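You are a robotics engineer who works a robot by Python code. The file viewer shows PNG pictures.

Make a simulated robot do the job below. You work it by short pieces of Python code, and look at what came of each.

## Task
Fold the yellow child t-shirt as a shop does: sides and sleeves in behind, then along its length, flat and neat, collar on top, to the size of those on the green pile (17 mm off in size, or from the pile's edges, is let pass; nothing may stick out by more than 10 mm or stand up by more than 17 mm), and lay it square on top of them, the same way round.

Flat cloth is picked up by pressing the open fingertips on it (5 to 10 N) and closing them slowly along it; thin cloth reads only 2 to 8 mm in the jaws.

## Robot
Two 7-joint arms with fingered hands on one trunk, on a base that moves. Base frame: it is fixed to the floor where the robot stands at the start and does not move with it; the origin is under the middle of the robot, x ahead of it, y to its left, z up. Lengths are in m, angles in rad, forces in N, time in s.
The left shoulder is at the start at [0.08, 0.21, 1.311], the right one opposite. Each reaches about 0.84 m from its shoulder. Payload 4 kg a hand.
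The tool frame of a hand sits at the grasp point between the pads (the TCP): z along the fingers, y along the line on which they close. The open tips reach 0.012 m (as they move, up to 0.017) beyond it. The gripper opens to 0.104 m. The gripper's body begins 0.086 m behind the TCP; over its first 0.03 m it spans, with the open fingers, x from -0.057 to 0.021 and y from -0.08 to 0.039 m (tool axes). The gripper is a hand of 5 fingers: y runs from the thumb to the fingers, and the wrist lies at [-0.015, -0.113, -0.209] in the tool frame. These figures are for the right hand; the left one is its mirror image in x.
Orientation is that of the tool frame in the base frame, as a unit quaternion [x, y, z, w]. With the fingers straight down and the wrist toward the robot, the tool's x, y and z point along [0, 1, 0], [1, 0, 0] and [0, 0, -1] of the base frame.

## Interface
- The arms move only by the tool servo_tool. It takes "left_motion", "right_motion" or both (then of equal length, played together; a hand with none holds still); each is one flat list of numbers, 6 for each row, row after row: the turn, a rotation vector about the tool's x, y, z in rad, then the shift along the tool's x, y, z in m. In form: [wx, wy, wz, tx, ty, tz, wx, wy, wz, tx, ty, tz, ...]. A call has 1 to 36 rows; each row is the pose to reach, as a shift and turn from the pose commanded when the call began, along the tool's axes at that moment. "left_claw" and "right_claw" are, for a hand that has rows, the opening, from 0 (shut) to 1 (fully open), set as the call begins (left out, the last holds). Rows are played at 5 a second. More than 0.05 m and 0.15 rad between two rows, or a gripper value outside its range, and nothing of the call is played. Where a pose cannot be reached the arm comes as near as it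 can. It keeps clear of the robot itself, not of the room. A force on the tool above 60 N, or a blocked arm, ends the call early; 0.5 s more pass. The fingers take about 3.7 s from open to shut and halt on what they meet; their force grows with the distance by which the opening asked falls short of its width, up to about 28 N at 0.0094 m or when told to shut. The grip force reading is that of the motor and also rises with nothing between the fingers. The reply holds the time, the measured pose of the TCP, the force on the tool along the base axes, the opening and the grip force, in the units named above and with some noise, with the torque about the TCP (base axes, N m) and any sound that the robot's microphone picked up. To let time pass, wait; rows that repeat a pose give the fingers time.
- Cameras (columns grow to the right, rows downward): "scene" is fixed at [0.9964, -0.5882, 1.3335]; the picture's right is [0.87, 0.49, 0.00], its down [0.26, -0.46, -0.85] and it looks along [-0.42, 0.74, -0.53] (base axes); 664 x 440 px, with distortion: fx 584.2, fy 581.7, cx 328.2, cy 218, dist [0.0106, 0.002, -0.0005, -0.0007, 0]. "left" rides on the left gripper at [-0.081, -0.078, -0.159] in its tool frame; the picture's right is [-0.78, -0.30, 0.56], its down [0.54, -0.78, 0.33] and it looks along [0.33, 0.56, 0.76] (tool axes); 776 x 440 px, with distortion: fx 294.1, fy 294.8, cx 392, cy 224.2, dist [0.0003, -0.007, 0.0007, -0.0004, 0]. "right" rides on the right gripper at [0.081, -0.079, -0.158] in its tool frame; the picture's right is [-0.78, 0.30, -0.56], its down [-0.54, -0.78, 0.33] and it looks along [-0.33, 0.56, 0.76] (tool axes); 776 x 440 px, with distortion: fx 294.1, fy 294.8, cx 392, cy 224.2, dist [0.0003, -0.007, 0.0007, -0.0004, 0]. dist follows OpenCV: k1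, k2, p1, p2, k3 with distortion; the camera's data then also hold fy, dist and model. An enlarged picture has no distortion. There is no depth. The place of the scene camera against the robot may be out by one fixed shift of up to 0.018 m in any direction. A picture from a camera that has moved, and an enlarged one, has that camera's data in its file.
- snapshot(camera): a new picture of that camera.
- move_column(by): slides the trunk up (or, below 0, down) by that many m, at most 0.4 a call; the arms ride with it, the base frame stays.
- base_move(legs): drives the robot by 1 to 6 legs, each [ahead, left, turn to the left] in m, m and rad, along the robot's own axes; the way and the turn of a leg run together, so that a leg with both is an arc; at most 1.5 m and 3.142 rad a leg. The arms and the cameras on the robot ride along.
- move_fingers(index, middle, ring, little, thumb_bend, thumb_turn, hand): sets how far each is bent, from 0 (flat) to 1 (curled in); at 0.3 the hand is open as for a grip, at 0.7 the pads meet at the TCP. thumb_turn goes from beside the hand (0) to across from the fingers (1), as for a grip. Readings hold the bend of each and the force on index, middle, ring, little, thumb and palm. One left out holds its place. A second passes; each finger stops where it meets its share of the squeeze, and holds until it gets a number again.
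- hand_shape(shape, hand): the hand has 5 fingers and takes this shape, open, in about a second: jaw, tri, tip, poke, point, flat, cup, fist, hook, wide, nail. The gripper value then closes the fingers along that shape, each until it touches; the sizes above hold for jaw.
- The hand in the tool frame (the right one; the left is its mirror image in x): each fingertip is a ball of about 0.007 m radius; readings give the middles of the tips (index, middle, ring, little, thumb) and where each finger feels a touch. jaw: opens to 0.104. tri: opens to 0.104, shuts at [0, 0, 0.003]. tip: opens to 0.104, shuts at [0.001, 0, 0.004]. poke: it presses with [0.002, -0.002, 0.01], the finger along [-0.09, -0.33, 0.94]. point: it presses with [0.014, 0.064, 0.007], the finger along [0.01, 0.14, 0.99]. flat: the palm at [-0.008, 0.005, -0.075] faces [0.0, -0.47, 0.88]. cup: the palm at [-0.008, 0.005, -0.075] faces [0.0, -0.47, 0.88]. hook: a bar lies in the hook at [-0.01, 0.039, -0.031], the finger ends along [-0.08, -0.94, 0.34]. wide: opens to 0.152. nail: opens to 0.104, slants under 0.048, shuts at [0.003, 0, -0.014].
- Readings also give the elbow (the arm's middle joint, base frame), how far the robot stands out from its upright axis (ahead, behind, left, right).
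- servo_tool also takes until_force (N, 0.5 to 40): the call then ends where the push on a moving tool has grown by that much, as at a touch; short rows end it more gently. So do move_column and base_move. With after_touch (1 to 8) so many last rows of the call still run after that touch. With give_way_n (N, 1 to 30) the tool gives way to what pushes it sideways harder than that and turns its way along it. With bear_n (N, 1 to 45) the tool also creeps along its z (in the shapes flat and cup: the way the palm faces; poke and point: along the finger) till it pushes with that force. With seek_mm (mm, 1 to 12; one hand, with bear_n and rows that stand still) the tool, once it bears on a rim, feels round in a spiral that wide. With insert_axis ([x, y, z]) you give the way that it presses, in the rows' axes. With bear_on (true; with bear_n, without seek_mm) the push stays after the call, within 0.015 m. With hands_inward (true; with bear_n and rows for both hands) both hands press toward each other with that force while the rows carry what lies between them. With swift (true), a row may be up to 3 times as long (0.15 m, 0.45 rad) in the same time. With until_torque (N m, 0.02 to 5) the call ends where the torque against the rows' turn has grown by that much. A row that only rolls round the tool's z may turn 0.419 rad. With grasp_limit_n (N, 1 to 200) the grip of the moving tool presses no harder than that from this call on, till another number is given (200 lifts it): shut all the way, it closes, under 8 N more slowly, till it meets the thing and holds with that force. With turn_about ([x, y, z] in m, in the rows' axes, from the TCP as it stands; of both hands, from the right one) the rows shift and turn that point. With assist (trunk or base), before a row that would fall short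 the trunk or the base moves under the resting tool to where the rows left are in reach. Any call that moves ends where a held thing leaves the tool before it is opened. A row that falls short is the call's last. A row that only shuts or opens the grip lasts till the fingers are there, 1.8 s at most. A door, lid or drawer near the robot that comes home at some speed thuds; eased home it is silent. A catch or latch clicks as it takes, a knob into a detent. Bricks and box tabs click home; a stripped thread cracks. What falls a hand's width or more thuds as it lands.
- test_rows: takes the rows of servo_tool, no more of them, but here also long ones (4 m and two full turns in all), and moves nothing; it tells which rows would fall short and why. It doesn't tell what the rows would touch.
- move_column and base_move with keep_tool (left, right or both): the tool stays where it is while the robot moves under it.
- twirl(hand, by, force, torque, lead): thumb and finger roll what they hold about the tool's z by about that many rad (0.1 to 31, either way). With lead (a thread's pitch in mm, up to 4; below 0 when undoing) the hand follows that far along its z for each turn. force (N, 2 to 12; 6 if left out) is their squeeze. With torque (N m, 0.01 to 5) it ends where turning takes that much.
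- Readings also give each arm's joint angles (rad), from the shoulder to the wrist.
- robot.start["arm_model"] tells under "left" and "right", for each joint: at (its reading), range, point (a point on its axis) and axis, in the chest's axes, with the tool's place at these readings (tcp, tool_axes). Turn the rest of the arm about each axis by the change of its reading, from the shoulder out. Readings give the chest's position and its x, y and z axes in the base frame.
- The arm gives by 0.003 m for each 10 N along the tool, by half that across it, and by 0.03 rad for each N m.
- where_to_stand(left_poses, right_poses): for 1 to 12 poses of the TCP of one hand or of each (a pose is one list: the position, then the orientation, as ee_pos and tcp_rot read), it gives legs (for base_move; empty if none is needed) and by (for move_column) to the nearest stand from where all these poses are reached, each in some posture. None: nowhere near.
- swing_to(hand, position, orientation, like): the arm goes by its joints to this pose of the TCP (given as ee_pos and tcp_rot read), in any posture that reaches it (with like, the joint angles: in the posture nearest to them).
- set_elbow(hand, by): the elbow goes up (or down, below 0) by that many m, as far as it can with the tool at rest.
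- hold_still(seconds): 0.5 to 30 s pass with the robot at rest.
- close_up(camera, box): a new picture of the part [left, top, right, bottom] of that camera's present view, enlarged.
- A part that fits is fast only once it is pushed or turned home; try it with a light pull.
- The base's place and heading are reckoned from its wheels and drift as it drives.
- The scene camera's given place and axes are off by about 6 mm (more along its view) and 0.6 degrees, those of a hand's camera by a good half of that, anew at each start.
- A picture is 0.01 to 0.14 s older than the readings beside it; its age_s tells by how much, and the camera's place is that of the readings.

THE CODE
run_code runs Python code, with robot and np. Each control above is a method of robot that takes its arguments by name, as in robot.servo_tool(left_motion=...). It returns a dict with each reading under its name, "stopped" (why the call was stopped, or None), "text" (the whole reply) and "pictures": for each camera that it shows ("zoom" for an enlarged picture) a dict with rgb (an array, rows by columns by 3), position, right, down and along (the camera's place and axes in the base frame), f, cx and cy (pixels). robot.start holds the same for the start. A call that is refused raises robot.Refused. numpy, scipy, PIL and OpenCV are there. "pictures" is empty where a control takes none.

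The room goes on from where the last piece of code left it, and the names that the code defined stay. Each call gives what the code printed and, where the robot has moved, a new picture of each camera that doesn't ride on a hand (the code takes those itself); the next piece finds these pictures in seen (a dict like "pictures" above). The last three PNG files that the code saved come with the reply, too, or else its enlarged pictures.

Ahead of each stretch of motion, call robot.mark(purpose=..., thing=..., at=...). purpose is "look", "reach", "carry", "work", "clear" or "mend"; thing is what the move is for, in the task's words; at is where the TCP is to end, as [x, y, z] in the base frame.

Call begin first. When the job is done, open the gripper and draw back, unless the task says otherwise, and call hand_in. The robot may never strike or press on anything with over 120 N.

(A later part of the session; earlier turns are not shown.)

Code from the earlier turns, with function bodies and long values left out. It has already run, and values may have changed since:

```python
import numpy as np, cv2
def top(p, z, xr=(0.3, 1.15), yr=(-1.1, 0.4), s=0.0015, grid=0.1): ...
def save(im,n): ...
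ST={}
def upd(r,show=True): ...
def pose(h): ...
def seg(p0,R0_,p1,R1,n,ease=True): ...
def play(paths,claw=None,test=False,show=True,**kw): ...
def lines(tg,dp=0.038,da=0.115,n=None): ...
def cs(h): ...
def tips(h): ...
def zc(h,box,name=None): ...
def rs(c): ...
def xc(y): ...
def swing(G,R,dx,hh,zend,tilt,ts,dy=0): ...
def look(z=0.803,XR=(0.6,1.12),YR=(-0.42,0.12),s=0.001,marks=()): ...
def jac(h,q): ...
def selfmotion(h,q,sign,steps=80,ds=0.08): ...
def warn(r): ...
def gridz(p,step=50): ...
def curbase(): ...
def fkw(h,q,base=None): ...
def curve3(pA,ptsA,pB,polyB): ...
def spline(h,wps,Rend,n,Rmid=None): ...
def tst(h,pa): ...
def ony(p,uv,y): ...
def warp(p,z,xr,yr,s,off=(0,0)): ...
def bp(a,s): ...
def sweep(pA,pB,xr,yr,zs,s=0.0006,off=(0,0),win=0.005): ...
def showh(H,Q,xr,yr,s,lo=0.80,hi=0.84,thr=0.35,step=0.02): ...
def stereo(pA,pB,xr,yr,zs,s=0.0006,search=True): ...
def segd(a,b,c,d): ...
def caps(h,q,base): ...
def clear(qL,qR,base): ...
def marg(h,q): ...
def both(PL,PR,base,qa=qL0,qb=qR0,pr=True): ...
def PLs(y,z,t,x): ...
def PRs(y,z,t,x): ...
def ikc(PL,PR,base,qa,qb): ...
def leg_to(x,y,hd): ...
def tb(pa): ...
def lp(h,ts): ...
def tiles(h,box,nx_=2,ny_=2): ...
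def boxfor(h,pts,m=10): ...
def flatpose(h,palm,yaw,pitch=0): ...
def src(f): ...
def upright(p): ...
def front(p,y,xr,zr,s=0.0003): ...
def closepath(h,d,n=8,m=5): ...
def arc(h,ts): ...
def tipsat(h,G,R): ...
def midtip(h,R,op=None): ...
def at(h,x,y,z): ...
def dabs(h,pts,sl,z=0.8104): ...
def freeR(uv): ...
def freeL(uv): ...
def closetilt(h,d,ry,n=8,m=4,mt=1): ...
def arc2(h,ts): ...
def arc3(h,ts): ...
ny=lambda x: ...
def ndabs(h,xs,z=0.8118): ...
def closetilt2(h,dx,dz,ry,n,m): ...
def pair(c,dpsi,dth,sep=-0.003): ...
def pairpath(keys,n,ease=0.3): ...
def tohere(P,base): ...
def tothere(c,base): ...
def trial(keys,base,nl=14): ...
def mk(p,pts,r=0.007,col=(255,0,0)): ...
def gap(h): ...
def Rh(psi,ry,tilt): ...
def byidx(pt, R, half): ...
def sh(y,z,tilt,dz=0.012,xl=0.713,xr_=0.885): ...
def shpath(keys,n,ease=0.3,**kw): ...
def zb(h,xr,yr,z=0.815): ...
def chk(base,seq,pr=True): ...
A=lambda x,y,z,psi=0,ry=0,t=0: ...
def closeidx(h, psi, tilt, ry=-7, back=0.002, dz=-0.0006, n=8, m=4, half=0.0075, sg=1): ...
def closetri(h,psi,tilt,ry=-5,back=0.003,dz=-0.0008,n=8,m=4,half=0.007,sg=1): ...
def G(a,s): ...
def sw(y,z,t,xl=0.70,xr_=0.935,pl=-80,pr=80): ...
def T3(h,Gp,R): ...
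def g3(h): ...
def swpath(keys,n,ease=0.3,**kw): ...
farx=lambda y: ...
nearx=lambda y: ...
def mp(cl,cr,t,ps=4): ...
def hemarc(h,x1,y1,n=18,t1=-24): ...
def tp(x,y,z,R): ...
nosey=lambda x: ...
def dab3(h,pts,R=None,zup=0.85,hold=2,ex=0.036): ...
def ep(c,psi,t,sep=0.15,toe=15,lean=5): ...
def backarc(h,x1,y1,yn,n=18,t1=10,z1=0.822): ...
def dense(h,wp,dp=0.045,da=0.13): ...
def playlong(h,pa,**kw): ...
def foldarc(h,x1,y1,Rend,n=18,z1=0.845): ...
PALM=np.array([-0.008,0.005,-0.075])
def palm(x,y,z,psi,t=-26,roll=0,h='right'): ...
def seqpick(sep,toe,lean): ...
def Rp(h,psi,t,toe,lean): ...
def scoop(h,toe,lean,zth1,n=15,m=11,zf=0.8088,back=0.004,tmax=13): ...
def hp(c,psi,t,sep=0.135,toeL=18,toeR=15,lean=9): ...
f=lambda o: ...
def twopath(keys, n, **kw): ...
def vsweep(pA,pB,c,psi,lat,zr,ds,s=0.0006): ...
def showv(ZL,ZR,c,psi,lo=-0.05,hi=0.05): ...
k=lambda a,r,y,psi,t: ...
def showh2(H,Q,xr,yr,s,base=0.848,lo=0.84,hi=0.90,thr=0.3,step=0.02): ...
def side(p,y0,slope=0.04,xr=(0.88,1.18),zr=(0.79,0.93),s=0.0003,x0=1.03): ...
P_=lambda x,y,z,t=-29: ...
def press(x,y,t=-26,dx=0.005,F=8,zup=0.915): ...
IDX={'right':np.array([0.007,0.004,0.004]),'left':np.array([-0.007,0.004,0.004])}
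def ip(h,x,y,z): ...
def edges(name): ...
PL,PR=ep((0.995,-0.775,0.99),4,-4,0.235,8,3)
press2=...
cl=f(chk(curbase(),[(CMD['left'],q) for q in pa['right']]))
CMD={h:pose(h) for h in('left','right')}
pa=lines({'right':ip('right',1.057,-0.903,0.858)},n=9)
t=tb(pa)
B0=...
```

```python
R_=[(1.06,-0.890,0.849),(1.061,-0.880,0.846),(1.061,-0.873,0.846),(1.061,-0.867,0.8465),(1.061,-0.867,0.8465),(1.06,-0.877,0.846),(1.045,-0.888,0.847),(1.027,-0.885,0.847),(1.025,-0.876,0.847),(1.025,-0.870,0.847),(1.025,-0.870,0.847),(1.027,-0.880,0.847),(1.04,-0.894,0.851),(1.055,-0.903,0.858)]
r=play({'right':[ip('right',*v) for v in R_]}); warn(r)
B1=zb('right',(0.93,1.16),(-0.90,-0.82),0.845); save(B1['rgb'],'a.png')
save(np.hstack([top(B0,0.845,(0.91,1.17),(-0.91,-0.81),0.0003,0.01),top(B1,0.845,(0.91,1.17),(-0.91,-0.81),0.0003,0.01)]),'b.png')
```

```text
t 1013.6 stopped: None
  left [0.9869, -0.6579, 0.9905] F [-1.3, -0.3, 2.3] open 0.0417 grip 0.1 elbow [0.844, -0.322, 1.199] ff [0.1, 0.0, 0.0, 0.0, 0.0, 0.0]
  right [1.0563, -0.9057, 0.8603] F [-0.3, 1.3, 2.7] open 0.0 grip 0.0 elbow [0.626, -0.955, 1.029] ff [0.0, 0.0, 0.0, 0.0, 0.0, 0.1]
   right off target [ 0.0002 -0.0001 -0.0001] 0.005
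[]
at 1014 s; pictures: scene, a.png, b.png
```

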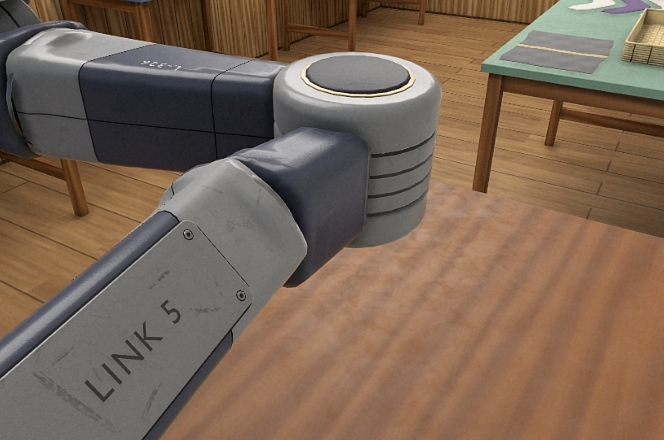

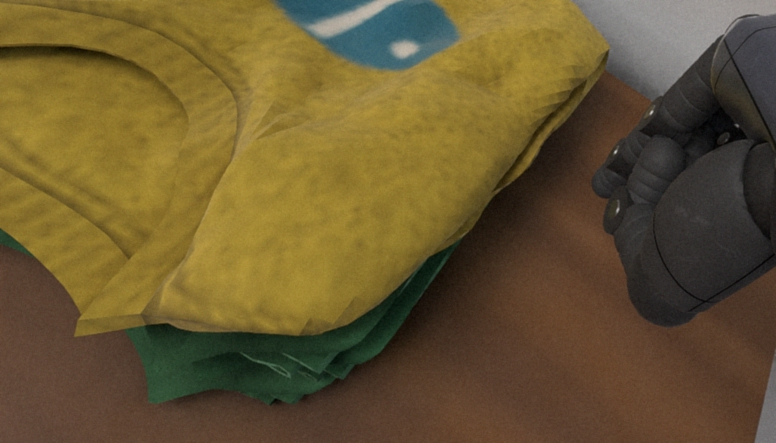

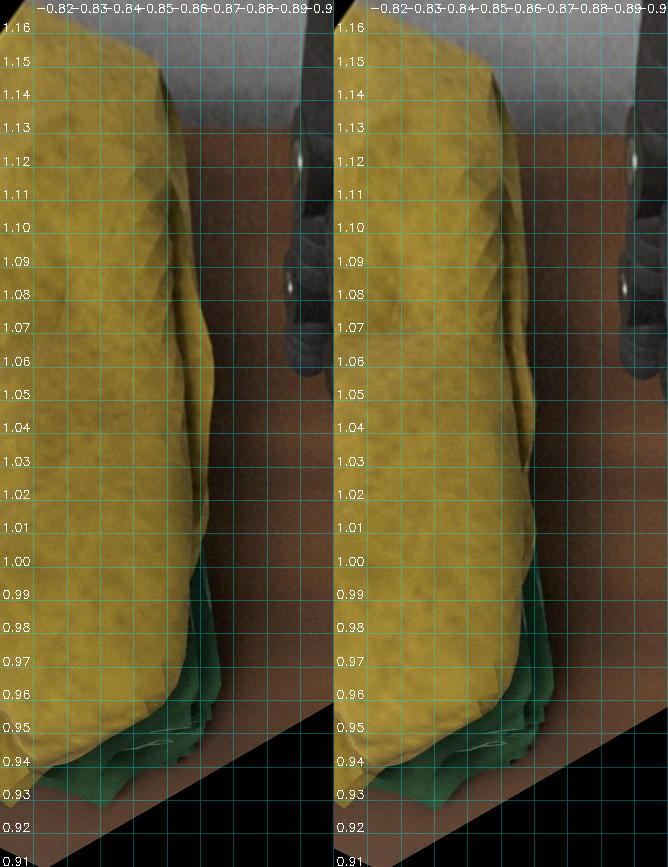

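```python
CMD={h:pose(h) for h in('left','right')}
qa=np.array(ST['left_joint angles']);qb=np.array(ST['right_joint angles'])
PL,PR=ep((0.995,-0.775,0.99),4,-4,0.235,8,3)
pa={'right':spline('right',[[1.035,-0.918,0.915],PR[0]],PR[1],9)}
print(tb(pa))
print(chk(curbase(),[(CMD['left'],p) for p in pa['right']]))
print(np.round([p[0] for p in pa['right']],3))
```

```text
every row is in reach
right fingertips at the last pose, as now bent (base frame): [[1.002, -0.889, 0.988], [0.998, -0.904, 1.037], [0.998, -0.921, 1.044], [0.998, -0.934, 1.05], [0.996, -0.889, 1.031]]
[(np.float64(0.0), np.float64(0.55), np.float64(0.172)), (np.float64(0.0), np.float64(0.55), np.float64(0.163)), (np.float64(0.0), np.float64(0.55), np.float64(0.151)), (np.float64(0.0), np.float64(0.55), np.float64(0.138)), (np.float64(0.0), np.float64(0.55), np.float64(0.123)), (np.float64(0.0), np.float64(0.55), np.float64(0.107)), (np.float64(0.0), np.float64(0.55), np.float64(0.091)), (np.float64(0.0), np.float64(0.55), np.float64(0.077)), (np.float64(0.0), np.float64(0.55), np.float64(0.066))]
[[ 1.052 -0.91   0.872]
 [ 1.046 -0.914  0.886]
 [ 1.04  -0.917  0.902]
 [ 1.034 -0.918  0.918]
 [ 1.027 -0.916  0.935]
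 [ 1.02  -0.911  0.951]
 [ 1.014 -0.904  0.966]
 [ 1.008 -0.898  0.979]
 [ 1.003 -0.892  0.99 ]]
at 1014 s; pictures: scene
```

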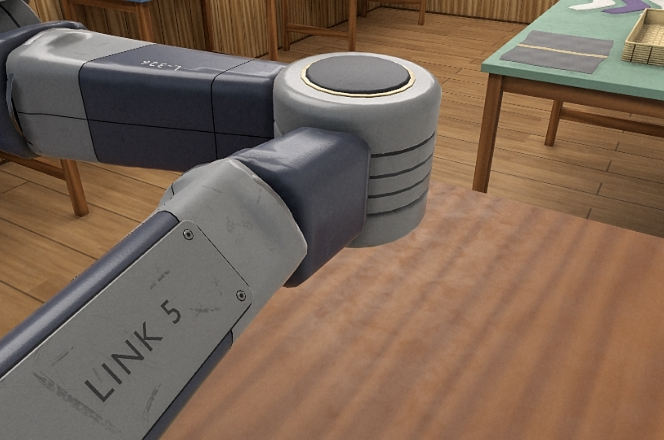

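```python
robot.mark(purpose='clear',thing='yellow child t-shirt on the green pile',at=[float(v) for v in PR[0]])
r=play(pa)
r=upd(robot.hand_shape(shape='tri',hand='right'))
CMD={h:pose(h) for h in('left','right')}
xr=(0.88,1.17);yr=(-0.91,-0.64)
pL=zb('left',xr,yr,0.85);pR=zb('right',xr,yr,0.85)
from PIL import Image
Image.fromarray(pL['rgb']).save('fl.png');Image.fromarray(pR['rgb']).save('fr.png')
zs=np.arange(0.80,0.90,0.001)
H,Q,C=stereo(pL,pR,xr,yr,zs)
im=np.hstack([showh2(H,Q,xr,yr,0.0006),top(pL,0.86,xr,yr,0.0006,0.05)[:H.shape[0],:H.shape[1]],top(pR,0.86,xr,yr,0.0006,0.05)[:H.shape[0],:H.shape[1]]])
Image.fromarray(im).save('fh.png')
```

```text
t 1015.9 stopped: None
  left [0.9867, -0.6578, 0.9905] F [-1.7, 0.0, 2.3] open 0.0417 grip 0.1 elbow [0.844, -0.322, 1.199] ff [0.0, 0.0, 0.1, 0.0, 0.0, 0.0]
  right [1.0028, -0.8921, 0.99] F [1.0, 0.2, -0.6] open 0.0 grip 0.1 elbow [0.608, -1.005, 1.076] ff [0.1, 0.0, 0.0, 0.0, 0.0, 0.1]
   right off target [-0.0004  0.0001  0.    ] 0.006
t 1016.8 stopped: None
  left [0.9868, -0.6579, 0.9905] F [-1.7, 0.1, 2.3] open 0.0417 grip 0.0 elbow [0.844, -0.322, 1.199] ff [0.1, 0.0, 0.0, 0.0, 0.0, 0.0]
  right [1.0031, -0.8922, 0.9899] F [1.1, 0.1, -0.4] open 0.0955 grip 0.1 elbow [0.608, -1.005, 1.076] ff [0.0, 0.0, 0.0, 0.0, 0.1, 0.0]
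offset -0.002 [0.101 0.121 0.176 0.239 0.211 0.129 0.093 0.081 0.075 0.073 0.07 ] dv 0.3832991212144182
at 1017 s; pictures: scene, fl.png, fr.png, fh.png
```

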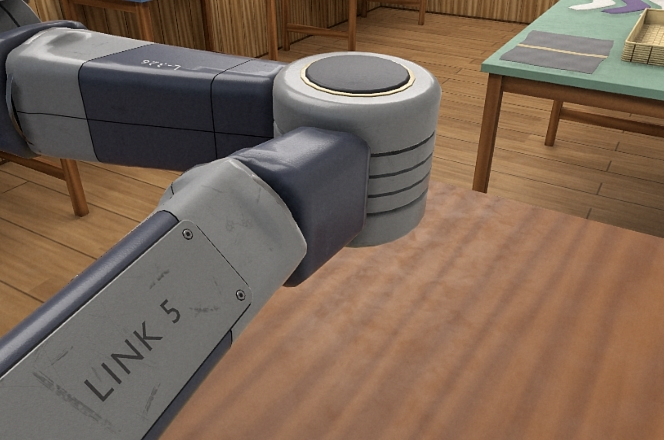

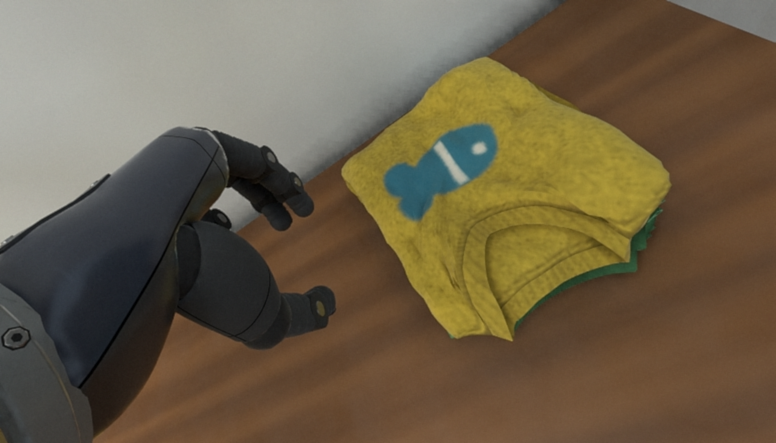

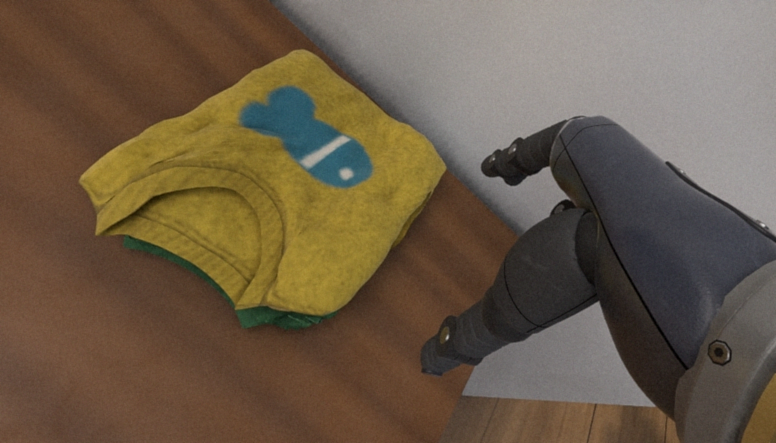

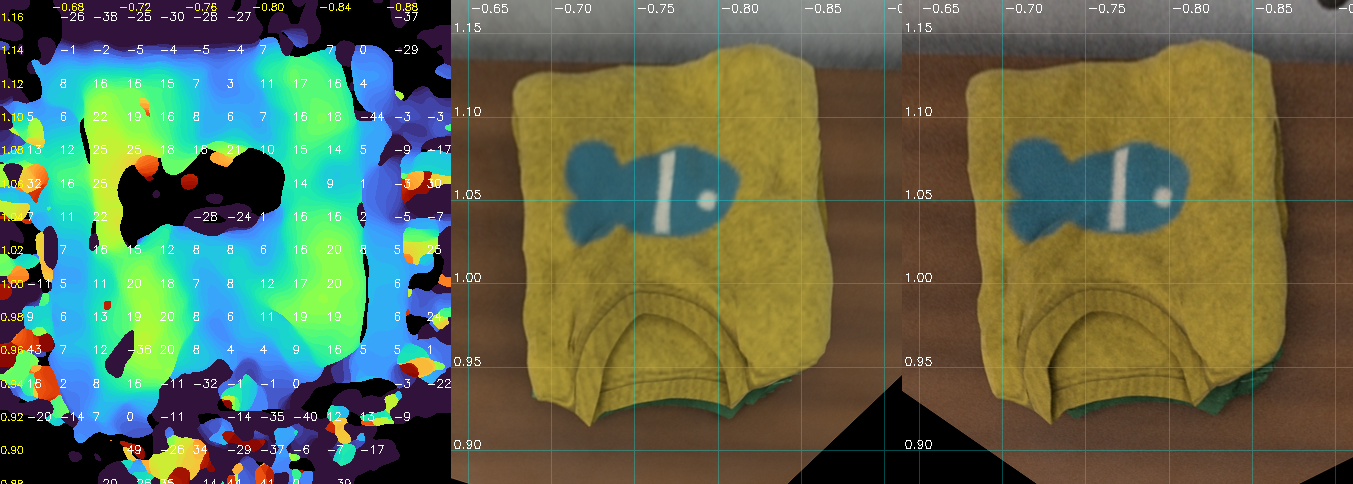

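```python
qa=np.array(ST['left_joint angles']);qb=np.array(ST['right_joint angles'])
for c,sep in [((0.86,-0.73,1.02),0.30),((0.84,-0.70,1.02),0.34),((0.88,-0.73,1.01),0.32)]:
    PL,PR=ep(c,0,-4,sep,8,3)
    pa=lines({'left':PL,'right':PR})
    print(c,sep,len(pa['left']),tb(pa)[:60])
    print([tuple(float(v) for v in k) for k in chk(curbase(),list(zip(pa['left'],pa['right'])))])
```

```text
(0.86, -0.73, 1.02) 0.3 4 every row is in reach
left fingertips at the last pose, as n
[(0.0, 0.53, 0.079), (0.0, 0.49, 0.098), (0.0, 0.45, 0.117), (0.0, 0.43, 0.13)]
(0.84, -0.7, 1.02) 0.34 6 every row is in reach
left fingertips at the last pose, as n
[(0.0, 0.54, 0.079), (0.0, 0.51, 0.097), (0.0, 0.49, 0.118), (0.0, 0.47, 0.139), (0.0, 0.36, 0.158), (0.0, 0.28, 0.17)]
(0.88, -0.73, 1.01) 0.32 4 every row is in reach
left fingertips at the last pose, as n
[(0.0, 0.53, 0.083), (0.0, 0.51, 0.108), (0.0, 0.49, 0.133), (0.0, 0.47, 0.15)]
at 1017 s; pictures: scene
```

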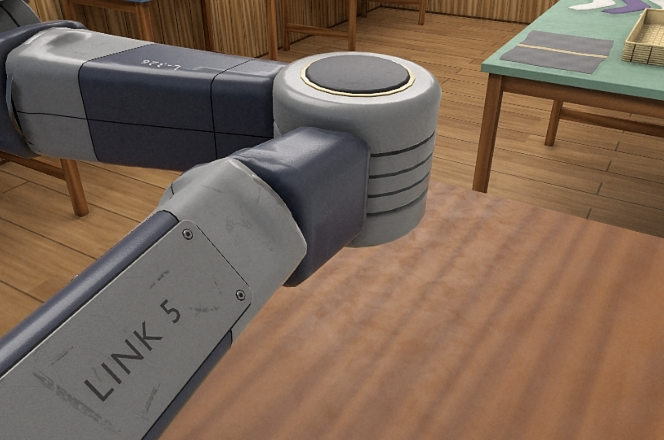

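```python
PL,PR=ep((0.86,-0.73,1.01),0,-4,0.31,8,3)
pa=lines({'left':PL,'right':PR},n=7)
robot.mark(purpose='clear',thing='yellow child t-shirt on the green pile',at=[float(v) for v in PR[0]])
r=play(pa,claw={'left':1,'right':1})
pL=zb('left',xr,yr,0.85);pR=zb('right',xr,yr,0.85)
Image.fromarray(pL['rgb']).save('fl.png');Image.fromarray(pR['rgb']).save('fr.png')
```

```text
t 1018.8 stopped: None
  left [0.8601, -0.5752, 1.011] F [-1.5, -0.3, 2.1] open 0.0955 grip 0.1 elbow [0.823, -0.246, 1.209] ff [0.0, 0.0, 0.0, 0.1, 0.0, 0.0]
  right [0.8594, -0.884, 1.0105] F [2.2, 1.4, -0.7] open 0.1037 grip 0.1 elbow [0.505, -1.018, 1.037] ff [0.0, 0.0, 0.1, 0.1, 0.1, 0.0]
   left off target [ 0.0001 -0.0002  0.001 ] 0.005
   right off target [-0.0006  0.001   0.0005] 0.007
at 1021 s; pictures: scene, fl.png, fr.png
```

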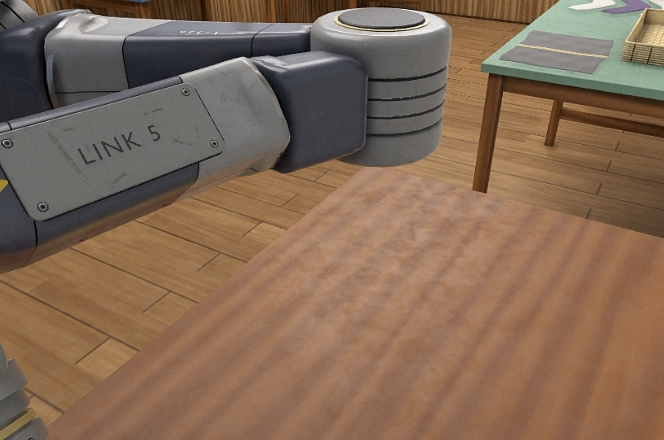

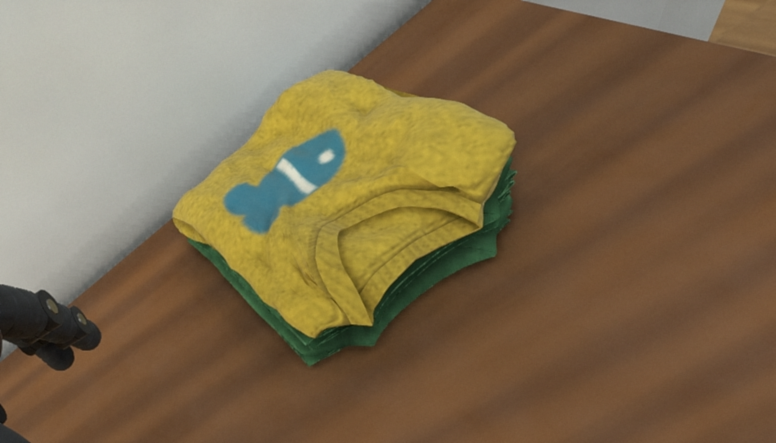

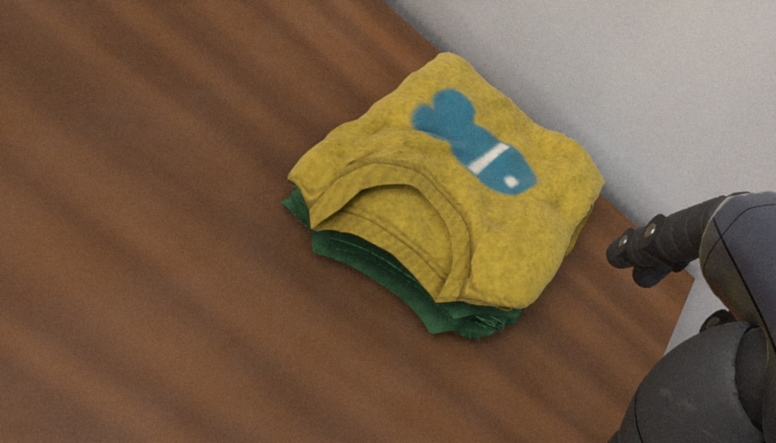

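Request:
hand_in()

```text
Handed in.
```

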